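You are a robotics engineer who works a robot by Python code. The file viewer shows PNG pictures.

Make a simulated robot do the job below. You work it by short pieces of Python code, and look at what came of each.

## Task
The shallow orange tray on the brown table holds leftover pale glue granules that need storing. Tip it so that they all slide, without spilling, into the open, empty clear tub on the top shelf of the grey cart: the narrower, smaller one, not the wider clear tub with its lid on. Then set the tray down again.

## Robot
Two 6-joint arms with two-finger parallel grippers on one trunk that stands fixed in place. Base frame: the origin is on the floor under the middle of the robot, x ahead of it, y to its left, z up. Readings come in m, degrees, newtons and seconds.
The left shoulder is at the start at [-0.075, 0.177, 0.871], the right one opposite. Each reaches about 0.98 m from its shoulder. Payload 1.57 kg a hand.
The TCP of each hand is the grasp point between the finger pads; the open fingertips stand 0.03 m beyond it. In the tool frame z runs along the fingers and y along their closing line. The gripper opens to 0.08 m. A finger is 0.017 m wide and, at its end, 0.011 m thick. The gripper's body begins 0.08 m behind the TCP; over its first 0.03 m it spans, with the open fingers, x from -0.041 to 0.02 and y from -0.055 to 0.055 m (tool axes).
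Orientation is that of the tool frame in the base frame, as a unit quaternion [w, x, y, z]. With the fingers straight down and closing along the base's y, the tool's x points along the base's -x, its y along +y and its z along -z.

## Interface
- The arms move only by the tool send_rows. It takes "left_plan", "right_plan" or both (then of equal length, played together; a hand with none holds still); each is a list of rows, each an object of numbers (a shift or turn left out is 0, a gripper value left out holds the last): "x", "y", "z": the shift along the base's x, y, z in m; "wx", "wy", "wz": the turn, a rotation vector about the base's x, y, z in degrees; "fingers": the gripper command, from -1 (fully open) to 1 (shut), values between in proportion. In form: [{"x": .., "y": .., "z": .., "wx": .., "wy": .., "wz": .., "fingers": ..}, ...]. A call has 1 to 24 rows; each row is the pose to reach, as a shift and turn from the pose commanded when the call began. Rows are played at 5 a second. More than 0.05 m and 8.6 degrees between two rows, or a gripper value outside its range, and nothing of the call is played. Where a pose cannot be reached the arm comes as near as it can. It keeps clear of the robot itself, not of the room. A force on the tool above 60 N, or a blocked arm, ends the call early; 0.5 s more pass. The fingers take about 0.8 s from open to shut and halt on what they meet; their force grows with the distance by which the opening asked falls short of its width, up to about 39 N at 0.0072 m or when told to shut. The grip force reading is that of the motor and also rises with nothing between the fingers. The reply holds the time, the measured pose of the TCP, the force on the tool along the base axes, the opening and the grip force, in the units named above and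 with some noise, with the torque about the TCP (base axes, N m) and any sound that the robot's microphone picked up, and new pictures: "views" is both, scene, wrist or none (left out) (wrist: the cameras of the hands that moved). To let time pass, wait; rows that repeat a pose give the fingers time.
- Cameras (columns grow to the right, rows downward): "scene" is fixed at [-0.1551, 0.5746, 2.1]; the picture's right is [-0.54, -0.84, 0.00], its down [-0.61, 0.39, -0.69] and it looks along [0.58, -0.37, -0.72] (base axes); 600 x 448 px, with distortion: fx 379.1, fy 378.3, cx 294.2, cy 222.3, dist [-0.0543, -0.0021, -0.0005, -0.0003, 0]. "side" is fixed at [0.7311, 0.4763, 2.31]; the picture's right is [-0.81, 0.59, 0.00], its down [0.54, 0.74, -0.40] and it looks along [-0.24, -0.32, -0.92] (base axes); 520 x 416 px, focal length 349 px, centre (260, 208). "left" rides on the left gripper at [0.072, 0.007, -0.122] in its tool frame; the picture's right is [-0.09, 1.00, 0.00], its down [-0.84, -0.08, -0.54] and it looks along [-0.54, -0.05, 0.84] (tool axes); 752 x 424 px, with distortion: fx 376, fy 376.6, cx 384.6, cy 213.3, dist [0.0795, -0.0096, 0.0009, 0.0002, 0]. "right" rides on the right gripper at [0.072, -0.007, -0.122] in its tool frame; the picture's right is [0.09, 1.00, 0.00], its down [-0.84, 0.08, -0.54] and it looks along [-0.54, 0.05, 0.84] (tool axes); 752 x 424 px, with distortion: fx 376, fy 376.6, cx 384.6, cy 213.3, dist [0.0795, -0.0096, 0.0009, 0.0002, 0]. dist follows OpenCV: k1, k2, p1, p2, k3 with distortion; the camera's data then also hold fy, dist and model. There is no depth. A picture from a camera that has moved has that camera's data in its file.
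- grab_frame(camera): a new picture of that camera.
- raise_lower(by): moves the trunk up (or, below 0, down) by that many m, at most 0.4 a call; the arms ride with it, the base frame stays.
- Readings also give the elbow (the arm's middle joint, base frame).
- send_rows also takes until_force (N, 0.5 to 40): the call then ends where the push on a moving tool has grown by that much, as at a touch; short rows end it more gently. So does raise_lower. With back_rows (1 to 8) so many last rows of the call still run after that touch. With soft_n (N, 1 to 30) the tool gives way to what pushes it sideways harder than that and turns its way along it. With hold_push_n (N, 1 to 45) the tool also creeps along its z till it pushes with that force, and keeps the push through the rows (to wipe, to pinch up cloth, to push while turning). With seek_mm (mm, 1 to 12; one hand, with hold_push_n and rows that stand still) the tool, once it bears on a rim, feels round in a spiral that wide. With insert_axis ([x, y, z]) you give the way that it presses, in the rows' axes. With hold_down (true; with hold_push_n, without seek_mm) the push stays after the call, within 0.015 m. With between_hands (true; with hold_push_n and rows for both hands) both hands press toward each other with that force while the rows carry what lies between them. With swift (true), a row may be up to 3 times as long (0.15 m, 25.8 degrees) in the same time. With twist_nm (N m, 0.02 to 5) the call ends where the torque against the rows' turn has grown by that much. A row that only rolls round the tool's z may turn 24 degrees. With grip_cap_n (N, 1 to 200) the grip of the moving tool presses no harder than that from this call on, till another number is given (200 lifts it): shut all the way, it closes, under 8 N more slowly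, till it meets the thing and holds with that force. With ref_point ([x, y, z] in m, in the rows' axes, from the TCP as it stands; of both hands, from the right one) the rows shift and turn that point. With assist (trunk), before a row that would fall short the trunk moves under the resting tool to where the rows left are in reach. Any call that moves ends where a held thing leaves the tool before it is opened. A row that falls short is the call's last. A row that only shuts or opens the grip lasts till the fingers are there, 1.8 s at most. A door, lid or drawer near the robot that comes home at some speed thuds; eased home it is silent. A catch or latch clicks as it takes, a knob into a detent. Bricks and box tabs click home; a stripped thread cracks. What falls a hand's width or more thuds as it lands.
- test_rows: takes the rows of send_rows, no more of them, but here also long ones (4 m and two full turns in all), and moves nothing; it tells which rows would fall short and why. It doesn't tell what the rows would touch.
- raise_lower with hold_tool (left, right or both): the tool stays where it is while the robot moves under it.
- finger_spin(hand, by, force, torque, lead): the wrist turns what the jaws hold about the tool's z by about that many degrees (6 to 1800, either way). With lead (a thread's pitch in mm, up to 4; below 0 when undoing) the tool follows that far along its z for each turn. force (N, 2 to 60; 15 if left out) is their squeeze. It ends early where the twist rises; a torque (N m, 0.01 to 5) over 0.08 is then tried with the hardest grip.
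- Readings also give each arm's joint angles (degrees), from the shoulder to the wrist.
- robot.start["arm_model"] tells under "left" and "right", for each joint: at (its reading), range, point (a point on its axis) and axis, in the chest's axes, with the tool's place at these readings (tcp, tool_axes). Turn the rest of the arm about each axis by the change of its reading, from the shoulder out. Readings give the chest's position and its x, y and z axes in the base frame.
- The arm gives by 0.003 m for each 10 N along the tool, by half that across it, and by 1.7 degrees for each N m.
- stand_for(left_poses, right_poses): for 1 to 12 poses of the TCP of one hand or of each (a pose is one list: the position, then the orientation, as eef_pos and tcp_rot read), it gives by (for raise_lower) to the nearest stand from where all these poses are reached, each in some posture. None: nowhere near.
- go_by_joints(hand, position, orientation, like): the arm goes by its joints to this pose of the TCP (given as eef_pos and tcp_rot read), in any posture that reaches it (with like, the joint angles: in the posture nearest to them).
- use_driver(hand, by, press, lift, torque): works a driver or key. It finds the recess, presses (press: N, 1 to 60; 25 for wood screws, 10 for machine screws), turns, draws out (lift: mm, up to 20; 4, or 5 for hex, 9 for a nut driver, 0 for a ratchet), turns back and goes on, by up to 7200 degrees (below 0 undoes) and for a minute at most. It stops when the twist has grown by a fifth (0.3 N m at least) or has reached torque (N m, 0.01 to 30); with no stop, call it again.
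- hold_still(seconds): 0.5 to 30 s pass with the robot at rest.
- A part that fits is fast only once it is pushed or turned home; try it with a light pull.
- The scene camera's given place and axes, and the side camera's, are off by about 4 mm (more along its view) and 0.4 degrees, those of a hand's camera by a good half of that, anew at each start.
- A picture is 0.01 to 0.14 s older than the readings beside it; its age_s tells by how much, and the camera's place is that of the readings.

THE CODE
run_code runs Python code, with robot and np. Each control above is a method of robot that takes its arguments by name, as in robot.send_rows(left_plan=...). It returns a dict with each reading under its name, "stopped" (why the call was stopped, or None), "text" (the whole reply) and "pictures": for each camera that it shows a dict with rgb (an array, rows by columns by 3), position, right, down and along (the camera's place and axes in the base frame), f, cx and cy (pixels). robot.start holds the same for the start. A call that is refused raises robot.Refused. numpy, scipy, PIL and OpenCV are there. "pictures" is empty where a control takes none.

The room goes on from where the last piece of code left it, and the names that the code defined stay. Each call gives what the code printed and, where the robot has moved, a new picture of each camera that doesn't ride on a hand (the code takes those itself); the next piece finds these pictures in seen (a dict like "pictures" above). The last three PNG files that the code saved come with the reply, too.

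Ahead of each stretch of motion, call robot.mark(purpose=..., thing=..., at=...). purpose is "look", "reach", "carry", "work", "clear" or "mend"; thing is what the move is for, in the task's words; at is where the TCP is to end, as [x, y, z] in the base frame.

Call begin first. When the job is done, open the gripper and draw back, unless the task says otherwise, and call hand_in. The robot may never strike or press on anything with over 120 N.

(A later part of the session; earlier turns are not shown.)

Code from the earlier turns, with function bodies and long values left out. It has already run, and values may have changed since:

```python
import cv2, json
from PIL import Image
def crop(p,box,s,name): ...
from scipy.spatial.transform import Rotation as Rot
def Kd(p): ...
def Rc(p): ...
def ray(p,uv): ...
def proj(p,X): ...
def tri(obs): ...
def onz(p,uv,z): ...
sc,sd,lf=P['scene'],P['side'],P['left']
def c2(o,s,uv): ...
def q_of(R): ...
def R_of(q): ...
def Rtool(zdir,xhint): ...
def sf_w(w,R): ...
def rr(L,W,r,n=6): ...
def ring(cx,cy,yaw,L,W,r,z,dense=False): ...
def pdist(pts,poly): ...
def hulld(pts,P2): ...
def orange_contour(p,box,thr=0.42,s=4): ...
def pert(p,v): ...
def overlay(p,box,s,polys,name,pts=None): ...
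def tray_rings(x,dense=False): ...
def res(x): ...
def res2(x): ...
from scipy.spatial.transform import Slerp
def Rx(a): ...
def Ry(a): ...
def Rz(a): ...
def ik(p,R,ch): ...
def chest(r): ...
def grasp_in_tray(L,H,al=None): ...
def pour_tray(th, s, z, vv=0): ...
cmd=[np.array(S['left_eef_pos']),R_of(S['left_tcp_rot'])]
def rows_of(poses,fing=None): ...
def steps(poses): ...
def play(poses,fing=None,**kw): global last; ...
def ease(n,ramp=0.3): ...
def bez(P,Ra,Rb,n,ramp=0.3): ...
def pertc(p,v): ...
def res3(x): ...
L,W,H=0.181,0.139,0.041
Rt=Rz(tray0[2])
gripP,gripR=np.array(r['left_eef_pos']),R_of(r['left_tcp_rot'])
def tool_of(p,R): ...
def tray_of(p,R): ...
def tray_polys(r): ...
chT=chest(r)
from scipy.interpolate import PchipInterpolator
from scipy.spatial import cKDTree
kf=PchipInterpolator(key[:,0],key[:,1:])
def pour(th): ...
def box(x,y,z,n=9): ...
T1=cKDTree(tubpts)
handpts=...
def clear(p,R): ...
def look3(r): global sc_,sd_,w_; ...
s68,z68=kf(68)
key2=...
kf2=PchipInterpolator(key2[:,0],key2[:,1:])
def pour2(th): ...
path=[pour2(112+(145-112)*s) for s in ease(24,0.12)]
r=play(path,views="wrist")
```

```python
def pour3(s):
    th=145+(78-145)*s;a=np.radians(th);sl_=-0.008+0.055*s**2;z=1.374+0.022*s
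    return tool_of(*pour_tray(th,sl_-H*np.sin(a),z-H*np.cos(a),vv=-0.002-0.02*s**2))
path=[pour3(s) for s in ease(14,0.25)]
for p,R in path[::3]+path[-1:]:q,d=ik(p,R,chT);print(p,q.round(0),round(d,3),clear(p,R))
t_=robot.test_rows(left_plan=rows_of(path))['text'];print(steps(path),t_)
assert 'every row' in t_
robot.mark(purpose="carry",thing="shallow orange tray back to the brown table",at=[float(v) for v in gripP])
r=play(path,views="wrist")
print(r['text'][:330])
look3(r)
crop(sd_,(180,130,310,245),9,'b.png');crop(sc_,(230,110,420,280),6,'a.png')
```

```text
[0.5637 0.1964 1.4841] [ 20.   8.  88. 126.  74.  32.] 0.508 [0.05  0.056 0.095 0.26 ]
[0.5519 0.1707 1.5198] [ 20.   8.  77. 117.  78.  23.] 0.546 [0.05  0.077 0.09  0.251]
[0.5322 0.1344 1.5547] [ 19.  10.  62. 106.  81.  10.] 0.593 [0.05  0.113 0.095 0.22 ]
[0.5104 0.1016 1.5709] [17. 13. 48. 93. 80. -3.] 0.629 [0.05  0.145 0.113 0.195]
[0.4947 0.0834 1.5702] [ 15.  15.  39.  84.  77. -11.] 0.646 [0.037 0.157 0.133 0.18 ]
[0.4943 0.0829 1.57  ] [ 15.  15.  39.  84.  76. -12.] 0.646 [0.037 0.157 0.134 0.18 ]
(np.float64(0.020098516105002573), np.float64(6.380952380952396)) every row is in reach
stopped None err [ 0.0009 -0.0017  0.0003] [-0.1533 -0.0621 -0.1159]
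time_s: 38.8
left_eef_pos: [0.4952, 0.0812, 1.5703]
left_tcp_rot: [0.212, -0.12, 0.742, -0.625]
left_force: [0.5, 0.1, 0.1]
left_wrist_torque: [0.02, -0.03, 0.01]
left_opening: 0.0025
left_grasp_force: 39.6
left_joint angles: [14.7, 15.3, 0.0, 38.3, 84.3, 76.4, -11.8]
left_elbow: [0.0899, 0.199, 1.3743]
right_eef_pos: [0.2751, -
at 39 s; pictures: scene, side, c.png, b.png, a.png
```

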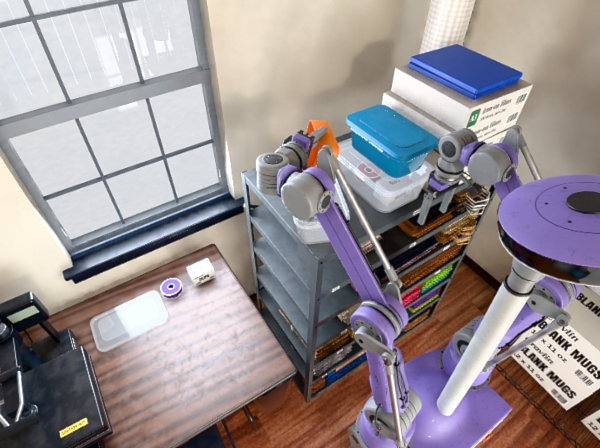

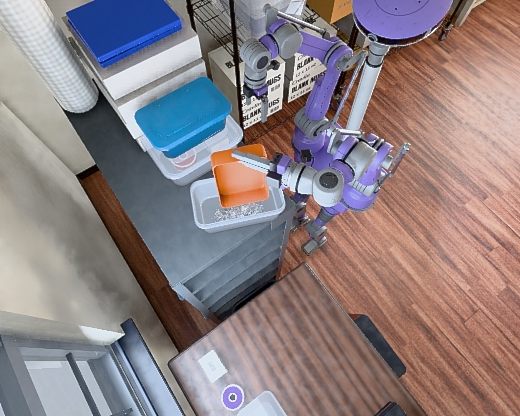

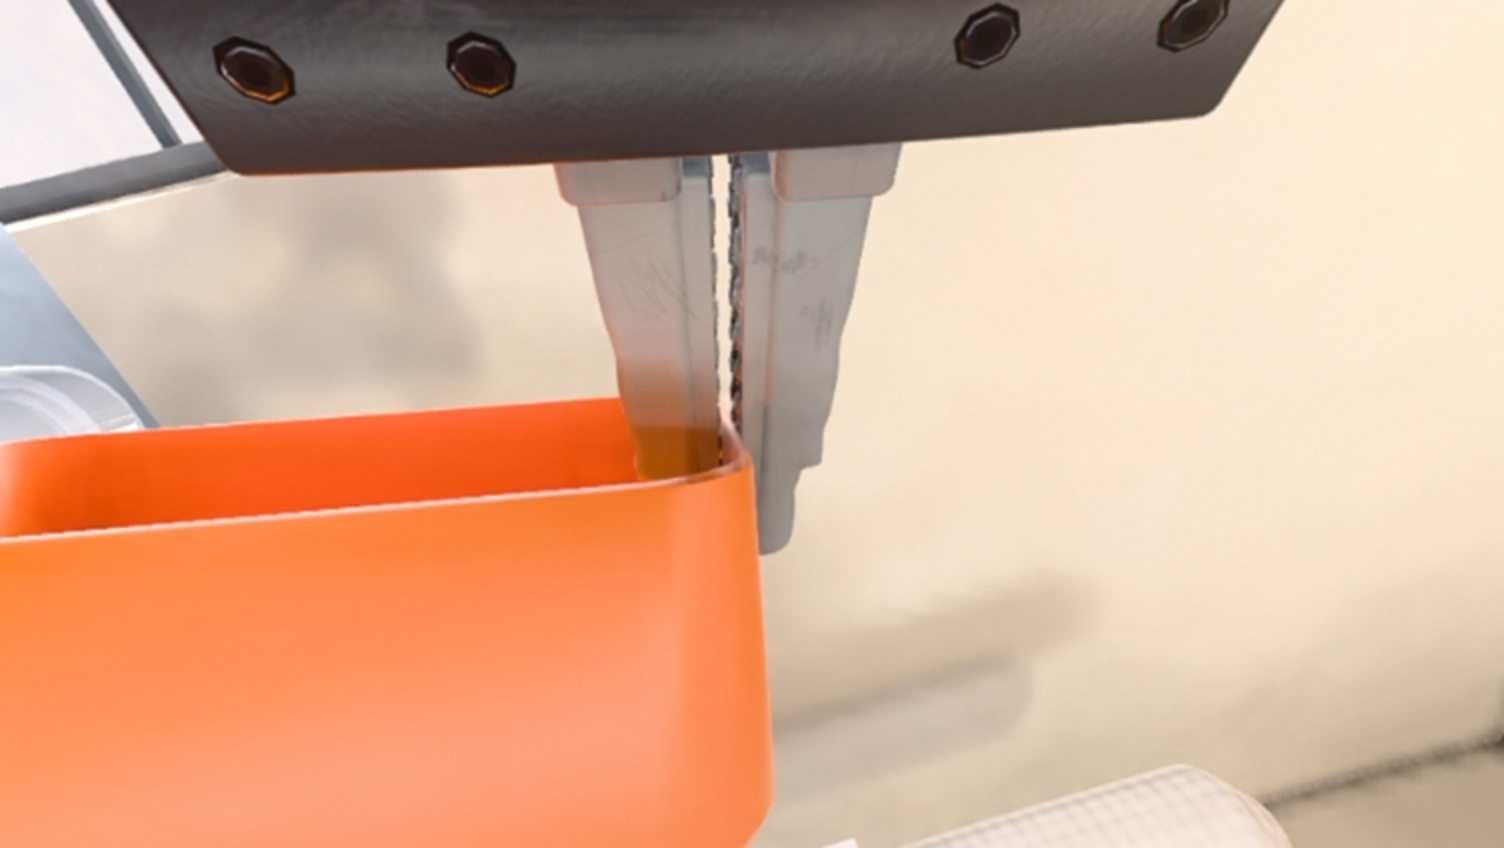

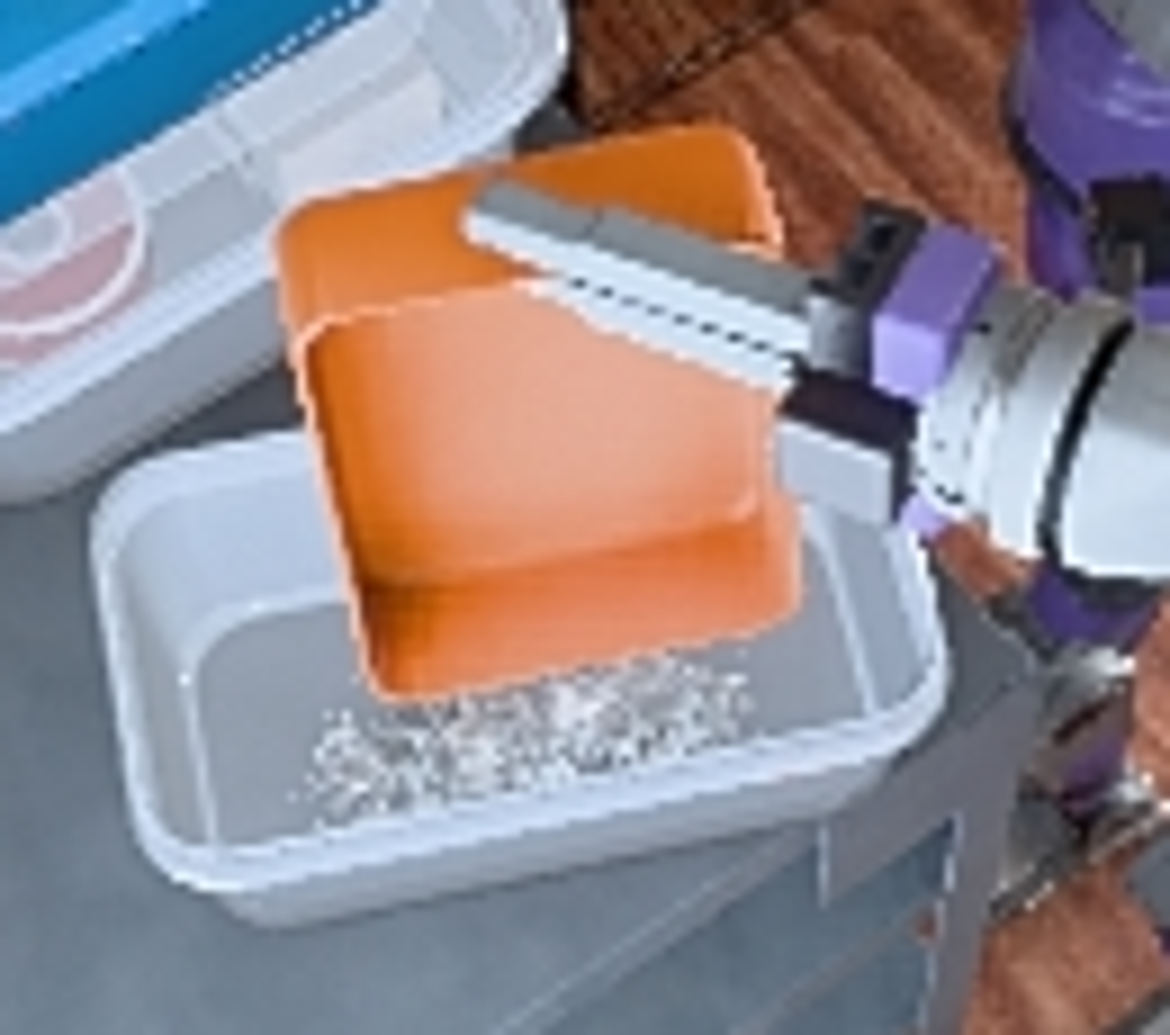

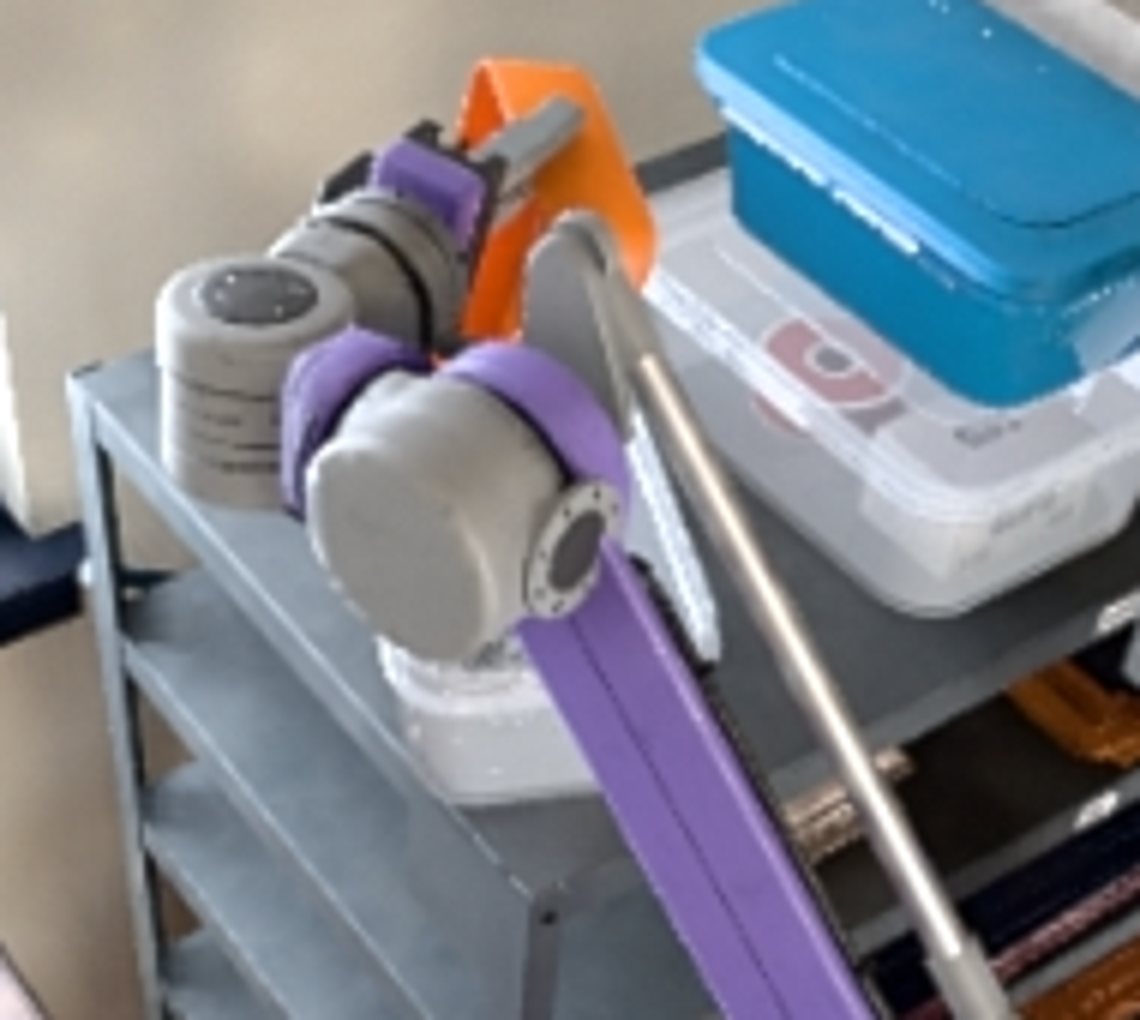

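```python
traypts=box((-L/2,L/2),(-0.073,0.07),(-0.006,H),25)
T3=cKDTree(box((0.355,0.83),(0.0,0.175),(0.7,1.262),30))
def clear3(p,R):
    a,Q=tray_of(p,R);return round(T3.query(np.vstack([traypts@Q.T+a,handpts@R.T+p]))[0].min(),3)
above=gripP+[0,0,0.012]
n=24;ramp=0.16
pp=bez([cmd[0],[0.475,0.22,1.535],[0.49,0.50,1.30],above+[0,0,0.2],above],cmd[1],cmd[1],n,ramp)
sl=Slerp([0,1],Rot.from_matrix([cmd[1],gripR]))
def sm(x):x=np.clip(x,0,1);return float(x*x*(3-2*x))
path=[(p,sl(sm(s/0.78)).as_matrix()) for (p,_),s in zip(pp,ease(n,ramp))]
for p,R in path:q,d=ik(p,R,chT);print(p,q.round(0),round(d,3),clear(p,R)[:2],clear3(p,R))
print(steps(path),robot.test_rows(left_plan=rows_of(path))['text'])
```

```text
[0.4939 0.0855 1.5694] [ 15.  15.  39.  84.  77. -12.] 0.646 [0.035 0.156] 0.124
[0.4921 0.1009 1.5645] [ 17.  14.  40.  84.  79. -12.] 0.643 [0.024 0.15 ] 0.119
[0.4894 0.1327 1.5508] [ 22.  13.  44.  84.  83. -13.] 0.636 [0.003 0.138] 0.105
[0.4875 0.173  1.5279] [ 27.  13.  48.  82.  88. -16.] 0.629 [0.007 0.131] 0.082
[0.4869 0.2121 1.5003] [ 31.  14.  52.  80.  92. -20.] 0.622 [0.041 0.104] 0.062
[0.4874 0.2489 1.4698] [ 35.  15.  56.  77.  94. -25.] 0.617 [0.068 0.09 ] 0.083
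[0.4888 0.2835 1.4368] [ 38.  16.  60.  73.  96. -31.] 0.611 [0.085 0.097] 0.114
[0.4907 0.3159 1.4016] [ 40.  17.  64.  69.  96. -37.] 0.603 [0.102 0.105] 0.132
[0.4933 0.3461 1.3646] [ 42.  17.  69.  66.  95. -44.] 0.594 [0.131 0.127] 0.135
[0.4963 0.374  1.3259] [ 43.  18.  74.  63.  93. -51.] 0.582 [0.169 0.158] 0.146
[0.4997 0.3997 1.2857] [ 44.  18.  79.  60.  90. -57.] 0.568 [0.212 0.197] 0.171
[0.5035 0.4231 1.2441] [ 45.  18.  85.  57.  87. -63.] 0.551 [0.253 0.232] 0.197
[0.5075 0.4441 1.2013] [ 46.  19.  92.  56.  84. -69.] 0.533 [0.289 0.249] 0.222
[0.5117 0.4627 1.1575] [ 46.  21.  98.  54.  81. -73.] 0.516 [0.323 0.273] 0.244
[0.516  0.479  1.1127] [ 46.  24. 105.  53.  79. -77.] 0.501 [0.358 0.302] 0.262
[0.5203 0.4928 1.0671] [ 46.  27. 112.  53.  77. -80.] 0.489 [0.395 0.334] 0.278
[0.5246 0.5042 1.0208] [ 46.  32. 118.  52.  76. -82.] 0.482 [0.433 0.366] 0.291
[0.5286 0.5133 0.974 ] [ 47.  37. 124.  52.  76. -82.] 0.481 [0.472 0.398] 0.3
[0.5323 0.5201 0.9268] [ 46.  43. 129.  52.  76. -82.] 0.483 [0.511 0.432] 0.307
[0.5354 0.5246 0.8793] [ 46.  50. 134.  52.  76. -82.] 0.488 [0.55  0.466] 0.311
[0.5376 0.5271 0.8332] [ 46.  56. 138.  52.  76. -82.] 0.496 [0.588 0.497] 0.314
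[0.5386 0.5279 0.7989] [ 46.  61. 141.  52.  75. -81.] 0.503 [0.616 0.517] 0.315
[0.5387 0.528  0.783 ] [ 46.  63. 143.  52.  75. -81.] 0.507 [0.629 0.527] 0.315
[0.5387 0.528  0.7805] [ 46.  63. 143.  52.  75. -81.] 0.507 [0.631 0.529] 0.315
(np.float64(0.04784079337171505), np.float64(7.431293268493917)) every row is in reach
at 39 s; pictures: scene, side
```

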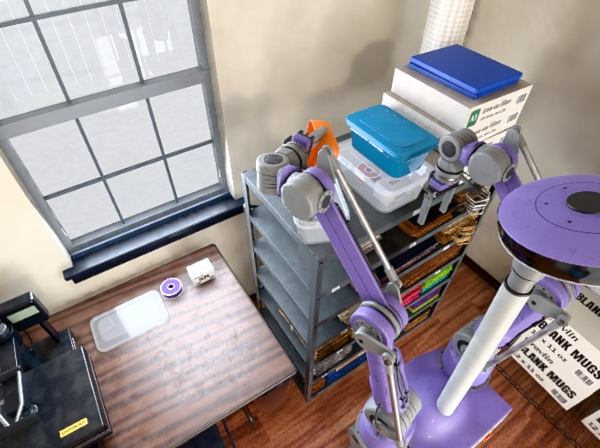

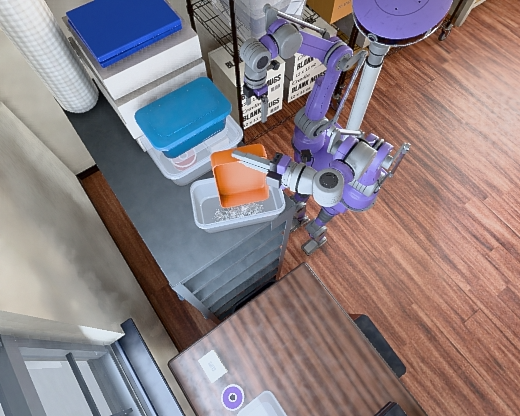

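```python
above=gripP+[0,0,0.02]
n=24;ramp=0.15
pp=bez([cmd[0],[0.42,0.31,1.60],[0.49,0.46,1.25],above+[0,0,0.2],above],cmd[1],cmd[1],n,ramp)
def sm2(x):x=np.clip(x,0,1);return float(np.sin(x*np.pi/2))
path=[(p,sl(0.5*sm(s/0.8)+0.5*sm2(s/0.8)).as_matrix()) for (p,_),s in zip(pp,ease(n,ramp))]
prev=tuple(cmd)
for p,R in path:
    q,d=ik(p,R,chT);mid=((p+prev[0])/2,Slerp([0,1],Rot.from_matrix([prev[1],R]))(.5).as_matrix());prev=(p,R)
    print(p,q.round(0),round(d,3),clear(*mid)[0],clear(p,R)[:2],clear3(p,R))
print(steps(path),robot.test_rows(left_plan=rows_of(path))['text'])
```

```text
[0.4934 0.0858 1.5704] [ 15.  15.  38.  84.  77. -12.] 0.647 0.036 [0.035 0.157] 0.125
[0.488  0.1033 1.5716] [ 18.  17.  36.  83.  79. -13.] 0.65 0.032 [0.03  0.159] 0.126
[0.4785 0.1396 1.5688] [ 23.  19.  33.  81.  84. -16.] 0.655 0.023 [0.018 0.161] 0.123
[0.4701 0.1844 1.5551] [ 29.  22.  33.  78.  89. -21.] 0.657 0.015 [0.036 0.156] 0.113
[0.4655 0.2262 1.5317] [ 34.  21.  37.  75.  93. -27.] 0.654 0.056 [0.074 0.134] 0.113
[0.4641 0.2638 1.5016] [ 38.  19.  43.  72.  95. -33.] 0.646 0.087 [0.098 0.119] 0.135
[0.4651 0.2973 1.4669] [ 40.  18.  49.  68.  95. -39.] 0.635 0.103 [0.106 0.119] 0.158
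[0.4678 0.3272 1.4292] [ 42.  17.  56.  65.  95. -45.] 0.622 0.106 [0.111 0.118] 0.164
[0.4717 0.3541 1.3893] [ 44.  16.  62.  62.  93. -51.] 0.606 0.121 [0.134 0.132] 0.156
[0.4766 0.3785 1.348 ] [ 45.  15.  69.  60.  91. -57.] 0.588 0.147 [0.164 0.156] 0.159
[0.4822 0.4006 1.3055] [ 45.  15.  76.  58.  89. -62.] 0.568 0.182 [0.201 0.188] 0.174
[0.4882 0.4207 1.262 ] [ 46.  15.  83.  56.  86. -67.] 0.548 0.221 [0.238 0.223] 0.197
[0.4945 0.4391 1.2178] [ 46.  16.  90.  55.  83. -71.] 0.529 0.255 [0.272 0.237] 0.218
[0.5009 0.4557 1.173 ] [ 46.  18.  97.  54.  81. -75.] 0.511 0.29 [0.306 0.259] 0.237
[0.5073 0.4708 1.1276] [ 46.  21. 104.  53.  79. -78.] 0.496 0.323 [0.341 0.287] 0.255
[0.5137 0.4843 1.0817] [ 46.  25. 110.  53.  77. -80.] 0.484 0.359 [0.378 0.32 ] 0.27
[0.5197 0.4962 1.0354] [ 46.  29. 117.  52.  76. -81.] 0.477 0.397 [0.417 0.352] 0.283
[0.5253 0.5065 0.9886] [ 46.  35. 123.  52.  76. -82.] 0.476 0.436 [0.456 0.384] 0.293
[0.5303 0.515  0.9413] [ 46.  41. 128.  52.  76. -82.] 0.479 0.476 [0.497 0.419] 0.302
[0.5344 0.5216 0.8937] [ 46.  48. 133.  52.  76. -82.] 0.485 0.517 [0.537 0.454] 0.308
[0.5373 0.526  0.8464] [ 46.  54. 137.  52.  76. -82.] 0.493 0.557 [0.577 0.488] 0.313
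[0.5385 0.5277 0.8092] [ 46.  59. 141.  52.  75. -82.] 0.501 0.592 [0.608 0.511] 0.315
[0.5387 0.528  0.7913] [ 46.  62. 142.  52.  75. -81.] 0.505 0.615 [0.622 0.522] 0.315
[0.5387 0.528  0.7885] [ 46.  62. 142.  52.  75. -81.] 0.505 0.624 [0.625 0.524] 0.315
(np.float64(0.048250583101550386), np.float64(6.471735272817284)) every row is in reach
at 39 s; pictures: scene, side
```

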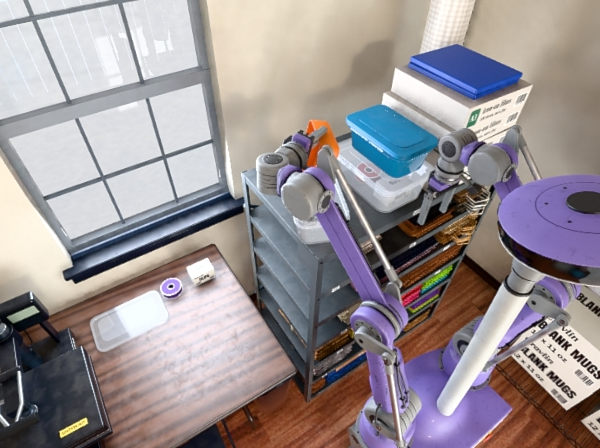

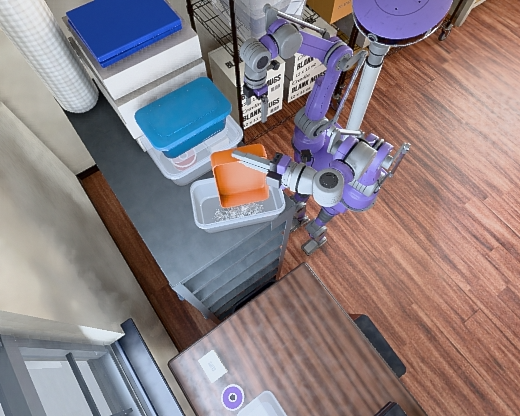

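```python
from math import comb
traypts=np.vstack([ring(0,0,0,L,0.143,0.012,z,True) for z in np.linspace(-0.006,H,7)]+[box((-L/2,L/2),(-.07,.07),(-.006,-.006),12)[::12]])
def mk(x,ss):
    P_=np.array([cmd[0],x[0:3],x[3:6],above+[0,0,0.2],above]);t=np.linspace(0,1,300)
    C=sum(comb(4,i)*((1-t)**(4-i)*t**i)[:,None]*P_[i] for i in range(5))
    l=np.r_[0,np.cumsum(np.linalg.norm(np.diff(C,axis=0),axis=1))];Lt=l[-1];l/=Lt
    out=[]
    for s in ss:
        yaw=x[6]*np.sin(np.pi*min(s/0.5,1))*(1-0.5*min(s/0.5,1))
        out.append((np.array([np.interp(s,l,C[:,j]) for j in range(3)]),Rz(yaw)@sl(sm2(s/0.72)).as_matrix()))
    return out,Lt
ss=np.linspace(0.01,0.32,26)
rng=np.random.default_rng(0);best=None
x=np.array([0.40,0.28,1.58,0.49,0.46,1.25,10.])
def score(x):
    ps,Lt=mk(x,ss);c=[];pen=0
    for p,R in ps:
        a,Q=tray_of(p,R);c.append(T1.query(traypts@Q.T+a)[0].min());q,d=ik(p,R,chT);pen=max(pen,d-0.648,(34-q[2])*0.002)
    return min(c)-3*pen-0.5*max(0,Lt-1.0)-0.0001*abs(x[6]),min(c),pen,Lt
bs=score(x)
for i in range(500):
    y=x+rng.normal(size=7)*[.02,.02,.02,.03,.03,.03,3]*rng.choice([1,.3]);y[6]=np.clip(y[6],0,22);s_=score(y)
    if s_[0]>bs[0]:x,bs=y,s_
print(x,bs)
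path,_=mk(x,ease(24,0.15))
for p,R in path[:12]:
    q,d=ik(p,R,chT);print(p,q.round(0),round(d,3),clear(p,R)[:2],clear3(p,R))
print(steps(path),robot.test_rows(left_plan=rows_of(path))['text'])
```

```text
[ 0.3311  0.2385  1.6263  0.4877  0.4971  1.2278 22.    ] (np.float64(0.02032487021969854), np.float64(0.022716929267218806), np.float64(2.969190331558025e-05), np.float64(1.000205966675147))
[0.4921 0.085  1.5708] [ 15.  15.  38.  84.  76. -12.] 0.646 [0.036 0.158] 0.125
[0.4796 0.0984 1.5739] [ 17.  13.  36.  82.  76. -14.] 0.646 [0.029 0.162] 0.128
[0.4573 0.1294 1.5732] [ 22.   9.  34.  78.  75. -18.] 0.645 [0.024 0.17 ] 0.13
[0.4384 0.1711 1.5586] [ 28.   5.  35.  74.  75. -23.] 0.638 [0.042 0.158] 0.128
[0.429  0.2117 1.5328] [ 33.   2.  39.  70.  75. -29.] 0.626 [0.079 0.131] 0.148
[0.4262 0.2487 1.5009] [ 37.  -0.  44.  66.  75. -35.] 0.612 [0.097 0.112] 0.176
[0.4278 0.2825 1.4655] [ 40.  -1.  50.  62.  76. -42.] 0.596 [0.094 0.105] 0.181
[0.4322 0.3135 1.4278] [ 42.  -1.  56.  59.  76. -48.] 0.58 [0.104 0.101] 0.168
[0.4386 0.3421 1.3884] [ 44.  -0.  63.  57.  78. -55.] 0.564 [0.129 0.119] 0.16
[0.4464 0.3684 1.3478] [ 45.   2.  69.  56.  79. -63.] 0.549 [0.16  0.146] 0.163
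[0.4551 0.3928 1.3062] [ 46.   5.  76.  55.  80. -69.] 0.535 [0.193 0.178] 0.178
[0.4644 0.4152 1.2636] [ 46.   8.  83.  54.  81. -75.] 0.523 [0.223 0.205] 0.198
(np.float64(0.04902617533787172), np.float64(9.191228144114566)) every row is in reach
at 39 s; pictures: scene, side
```

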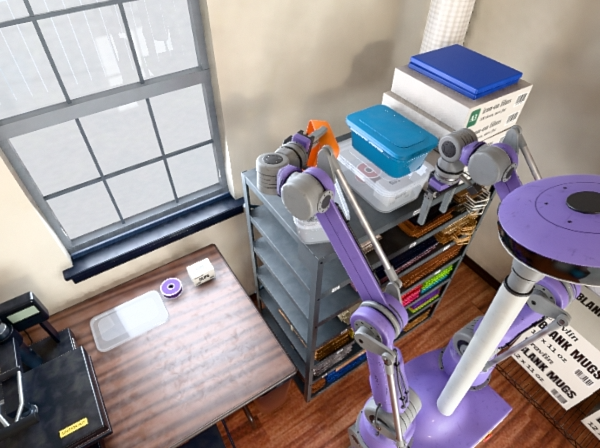

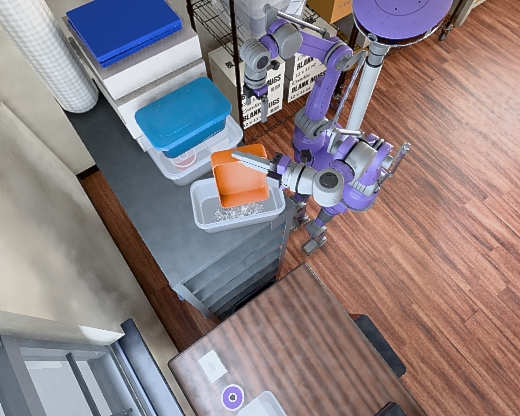

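```python
def ease2(n,a,b):
    t=np.linspace(0,1,1001);v=np.minimum(1,np.minimum(t/a,(1-t)/b));v=0.5-0.5*np.cos(np.pi*v);s=np.cumsum(v);s/=s[-1]
    return np.interp(np.arange(1,n+1)/n,t,s)
x[6]=19
path,_=mk(x,0.9*ease2(24,0.32,0.14))
print(score(x),steps(path),path[-1][0]);t_=robot.test_rows(left_plan=rows_of(path))['text'];print(t_)
assert 'every row' in t_ and steps(path)[0]<0.05 and steps(path)[1]<8.6 and score(x)[1]>0.02
robot.mark(purpose="carry",thing="shallow orange tray back to the brown table",at=[float(v) for v in gripP])
r=play(path,views="wrist")
print(r['text'][:330])
look3(r)
crop(sd_,(160,130,330,300),6,'b.png');overlay(sd_,(250,290,400,416),7,tray_polys(r),'a.png')
```

```text
(np.float64(0.01827565004629155), np.float64(0.022706550083002146), np.float64(0.0008093055663790238), np.float64(1.000205966675147)) (np.float64(0.04870790042282699), np.float64(7.797617501200665)) [0.534  0.5241 0.8883]
every row is in reach
stopped None err [ 0.0018 -0.0008  0.0015] [-0.1769  0.15   -0.1059]
time_s: 43.8
left_eef_pos: [0.5358, 0.5233, 0.8898]
left_tcp_rot: [0.412, 0.215, 0.88, -0.101]
left_force: [0.8, 0.1, -0.5]
left_wrist_torque: [-0.03, 0.02, -0.02]
left_opening: 0.0025
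left_grasp_force: 38.5
left_joint angles: [46.4, 48.3, 0.0, 132.9, 52.5, 75.9, -81.7]
left_elbow: [0.1736, 0.3632, 1.2631]
right_eef_pos: [0.2752
at 44 s; pictures: scene, side, c.png, b.png, a.png
```

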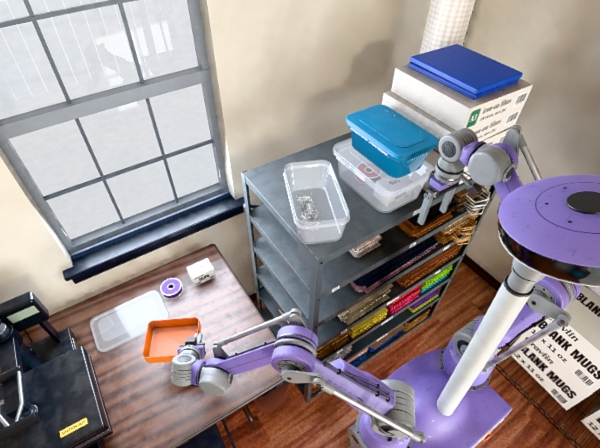

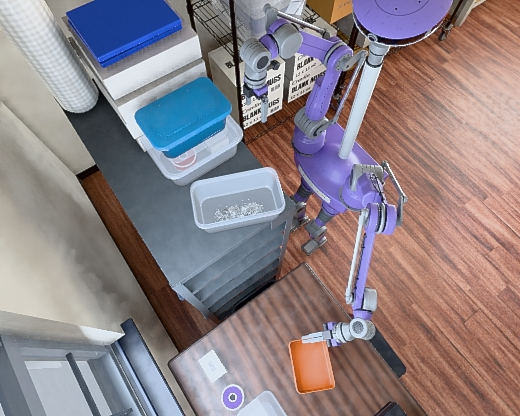

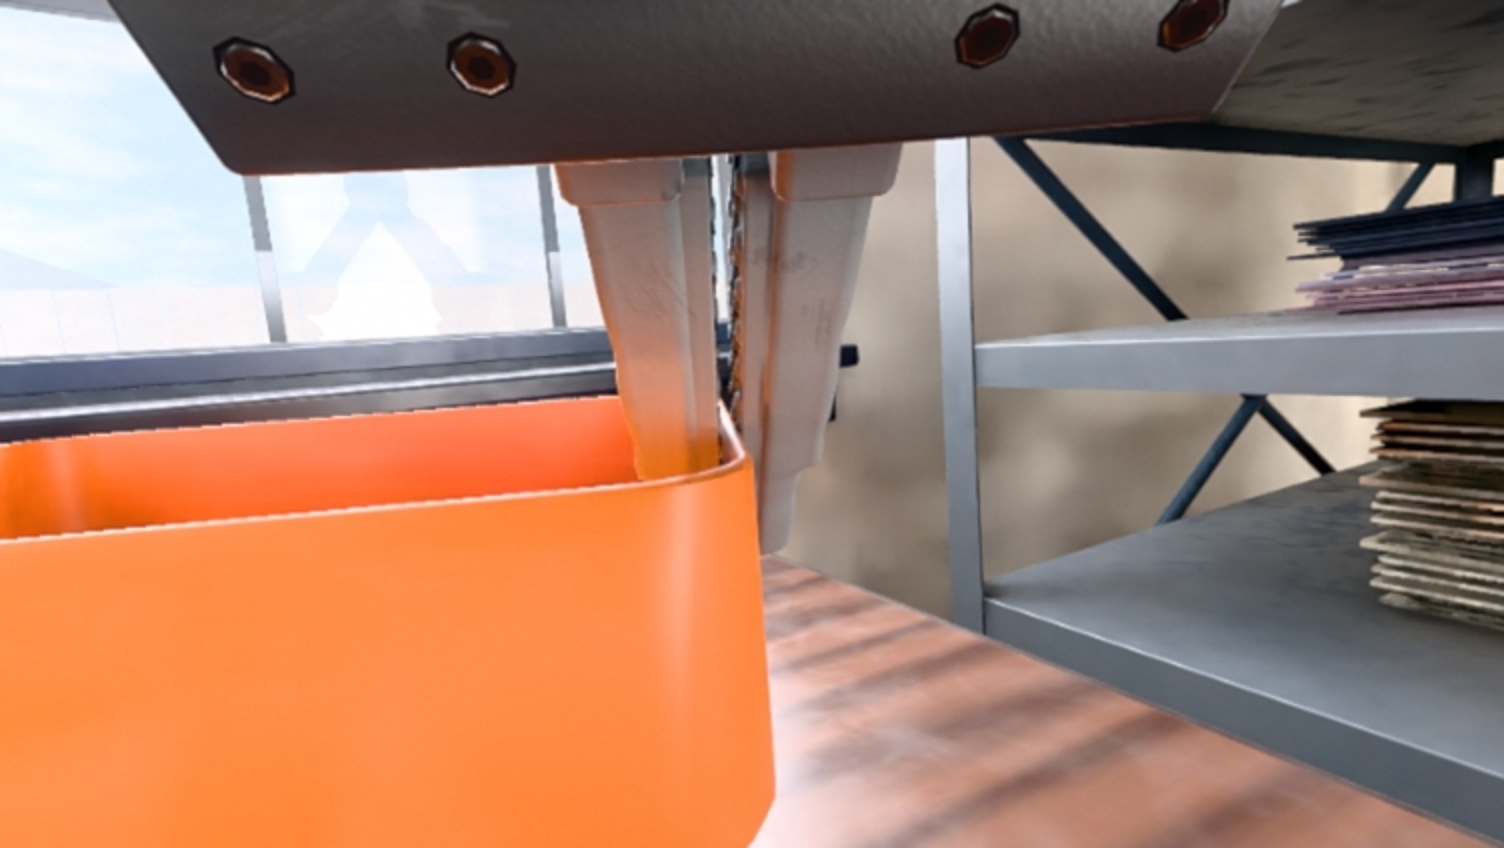

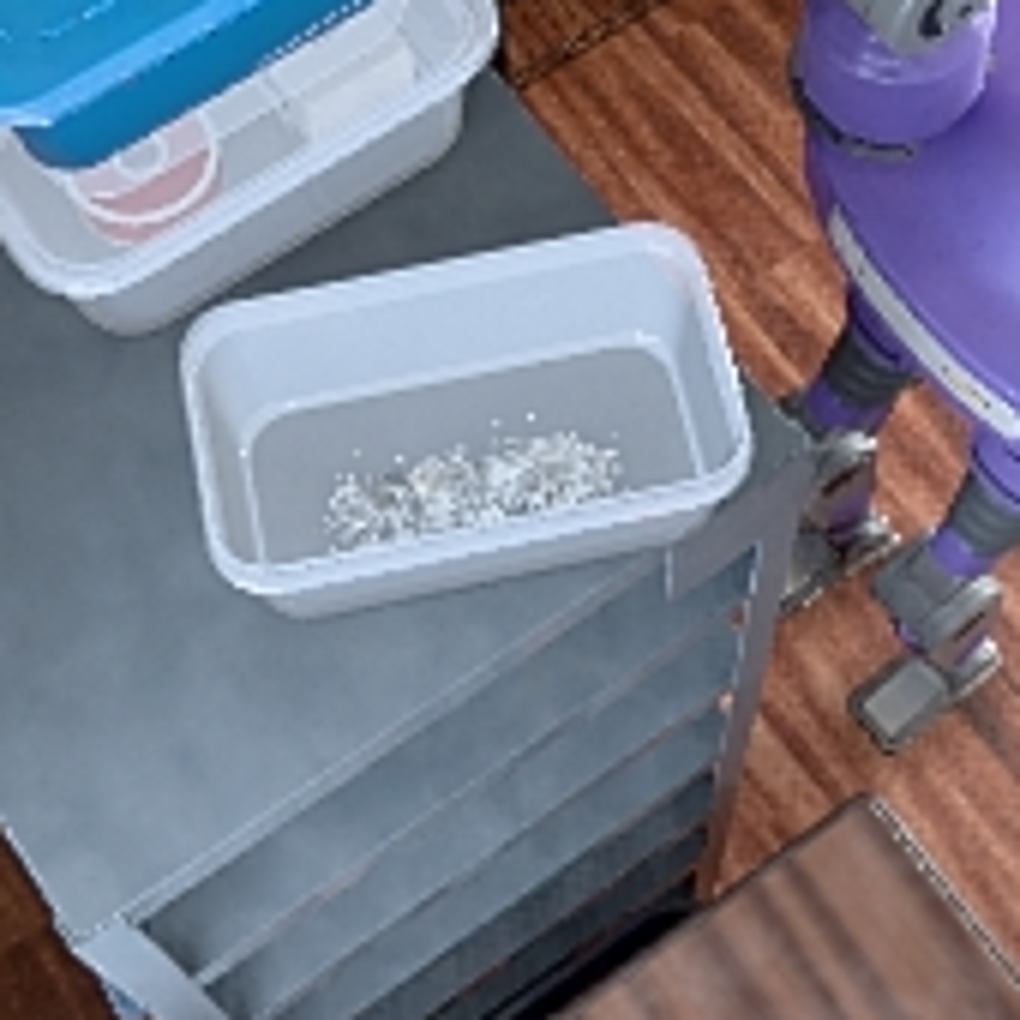

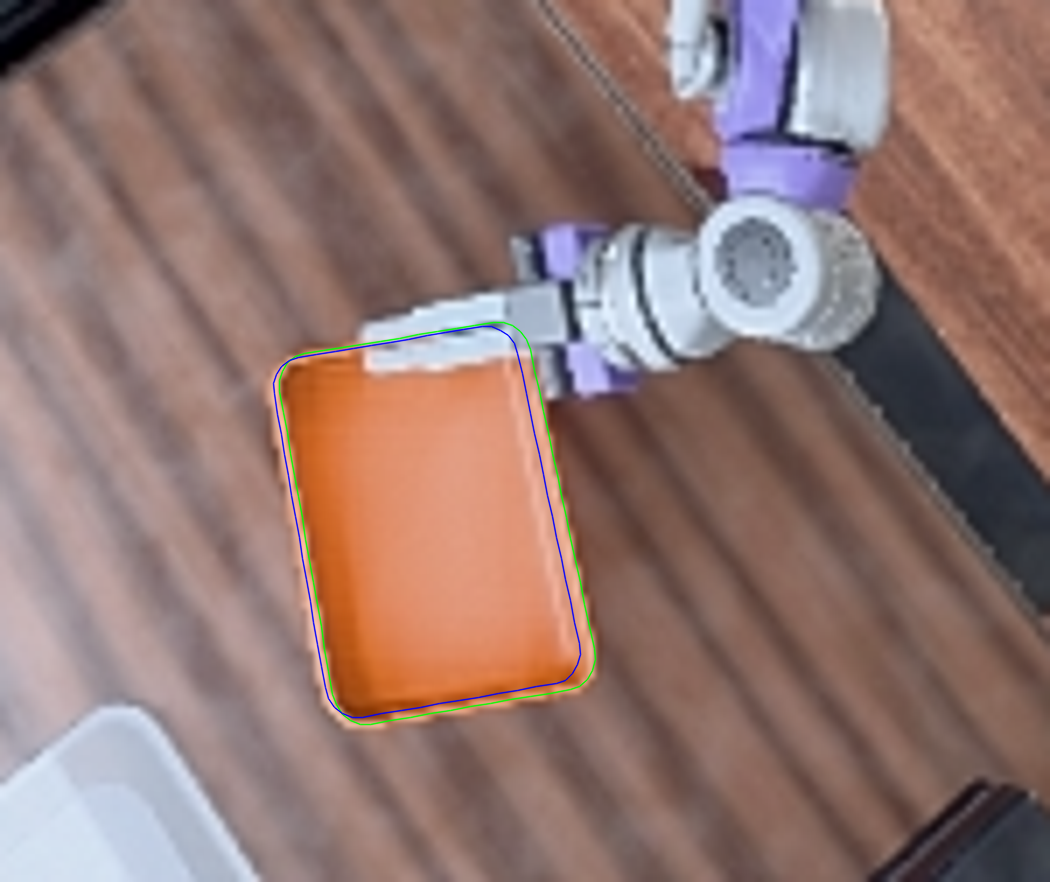

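```python
a_=cmd[0].copy();b_=gripP-[0,0,0.0005]
path=[(a_+(b_-a_)*s,gripR) for s in ease2(11,0.3,0.65)]
robot.mark(purpose="carry",thing="set the shallow orange tray down on the brown table",at=[float(v) for v in gripP])
r=play(path)
print(r['text'][:330])
```

```text
stopped None err [ 0.0021 -0.001  -0.0001] [-0.1122 -0.0227 -0.0719]
time_s: 46.2
left_eef_pos: [0.5408, 0.527, 0.7679]
left_tcp_rot: [0.413, 0.215, 0.879, -0.1]
left_force: [0.8, -0.6, -0.1]
left_wrist_torque: [-0.03, -0.01, -0.02]
left_opening: 0.0025
left_grasp_force: 38.8
left_joint angles: [45.7, 64.9, 0.0, 143.5, 52.4, 75.3, -81.3]
left_elbow: [0.2064, 0.4001, 1.1755]
right_eef_pos: [0.2752
at 46 s; pictures: scene, side
```

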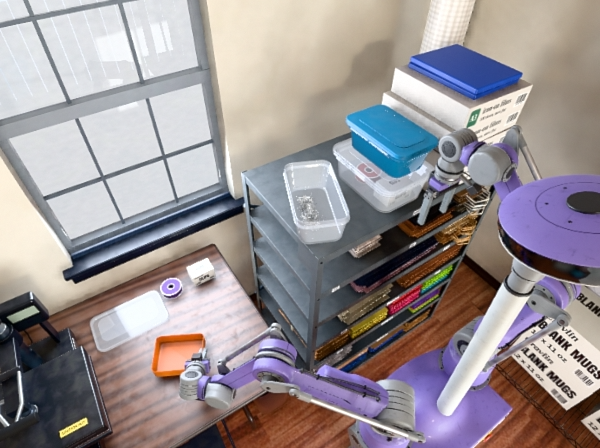

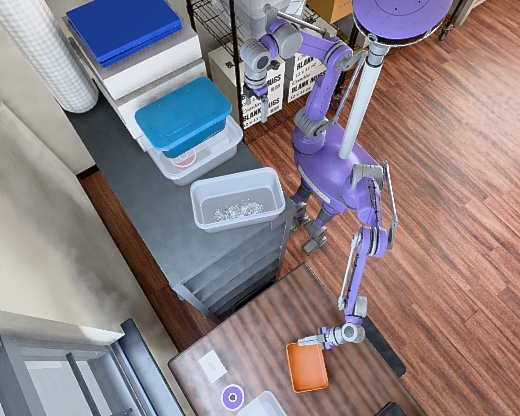

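```python
a_=cmd[0].copy();end=a_+Rt@[0,0.12,0.17]
path=[(a_,gripR)]*2+bez([a_,a_+Rt@[0,0.03,0.08],end],gripR,gripR,10,0.35)
fing=[0.6,0.1]+list(np.interp(np.arange(10),[0,6],[-0.1,-1]))
robot.mark(purpose="clear",thing="shallow orange tray",at=[float(v) for v in end])
r=play(path,fing)
print(r['text'])
sdE=robot.grab_frame(camera='side')['pictures']['side'];scE=robot.grab_frame(camera='scene')['pictures']['scene']
def pair(a,b,box,s,name):
    im=np.hstack([p['rgb'][box[1]:box[3],box[0]:box[2]] for p in(a,b)]);Image.fromarray(cv2.resize(im,None,fx=s,fy=s,interpolation=cv2.INTER_CUBIC)).save(name)
pair(sd,sdE,(120,70,380,416),3,'a.png');pair(sc,scE,(80,90,450,400),2,'b.png')
```

```text
stopped None err [ 0.002  -0.0005  0.001 ] [ 0.0852  0.3496 -0.0094]
time_s: 49.7
left_eef_pos: [0.4339, 0.5823, 0.939]
left_tcp_rot: [0.41, 0.215, 0.881, -0.099]
left_force: [0.1, 0.1, -0.6]
left_wrist_torque: [0.0, 0.01, 0.01]
left_opening: 0.08
left_grasp_force: 0.1
left_joint angles: [58.1, 41.2, 0.0, 130.0, 53.5, 85.2, -88.8]
left_elbow: [0.1195, 0.3656, 1.2952]
right_eef_pos: [0.2751, -0.1757, 1.3555]
right_tcp_rot: [0.001, 0.0, 1.0, 0.0]
right_force: [-0.2, -0.2, -0.6]
right_wrist_torque: [0.01, -0.08, 0.04]
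right_opening: 0.0803
right_grasp_force: 0.1
right_joint angles: [0.0, -12.9, 0.0, 47.6, 0.0, 85.8, 0.0]
right_elbow: [-0.0698, -0.1789, 1.3869]
left joints allow a turn about the tool's z of: [80.0, -260.0]
trunk travel left (down, up): [-0.327, 0.001]
chest position: [-0.0496, -0.001, 1.049]
chest axes: [[0.9975, 0.0, -0.07], [0.0, 1.0, 0.0], [0.07, 0.0, 0.9975]]
at 50 s; pictures: scene, side, a.png, b.png
```

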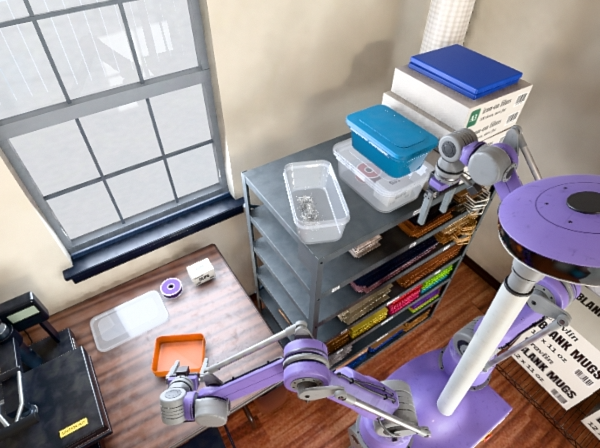

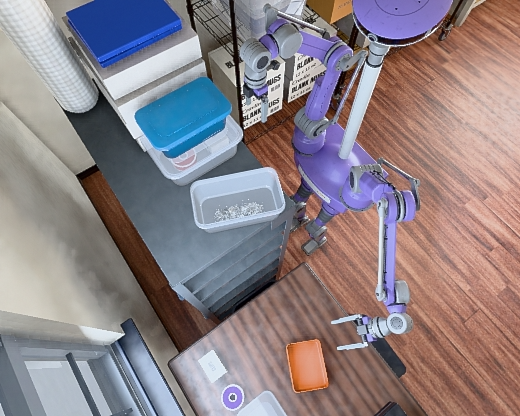

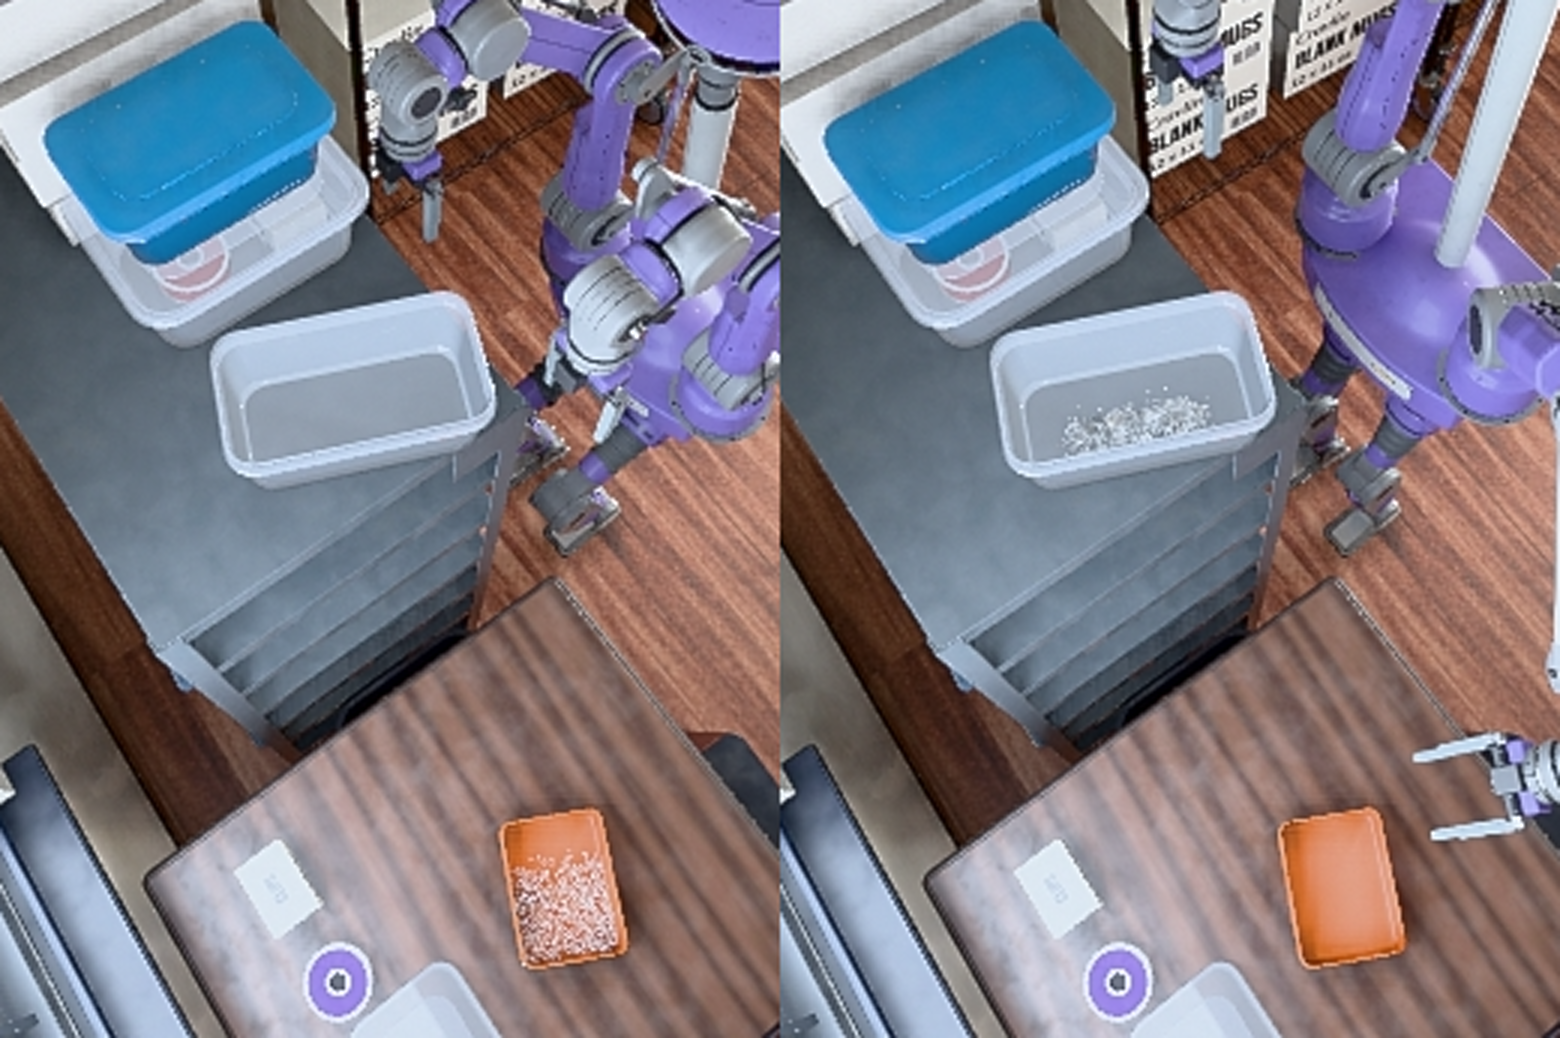

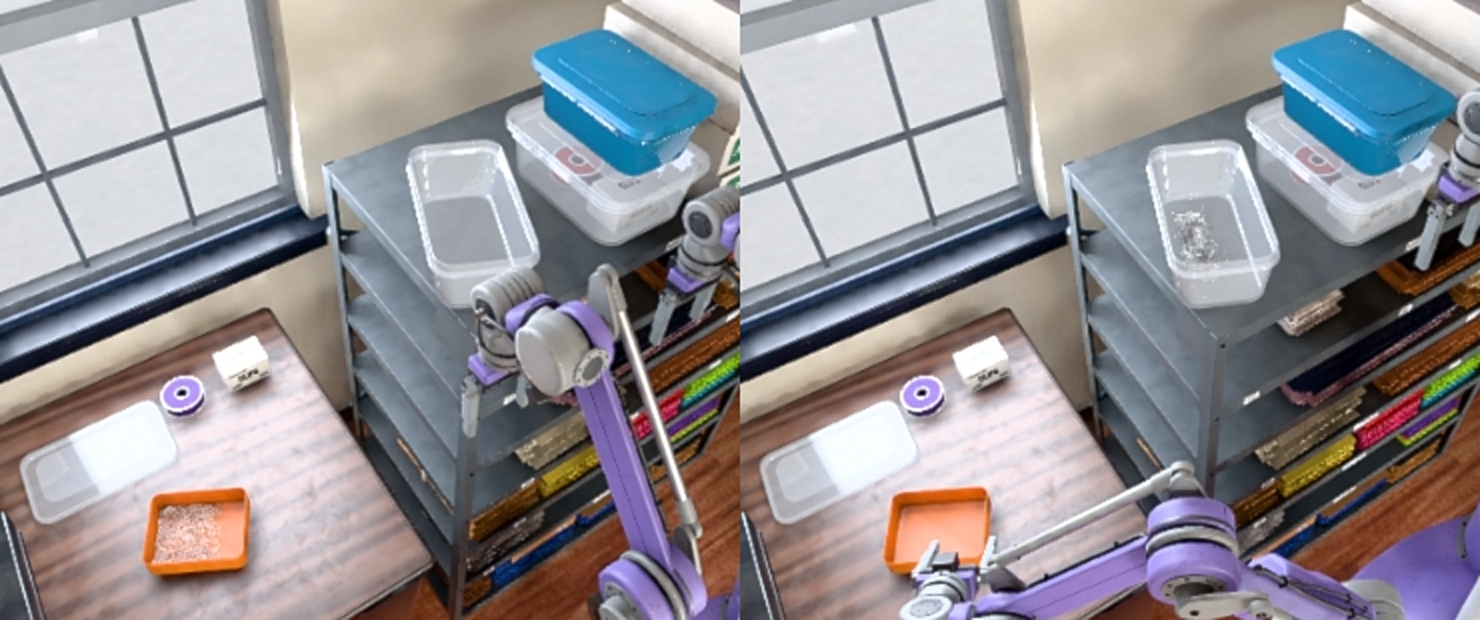

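Request:
hand_in()

```text
Handed in.
```

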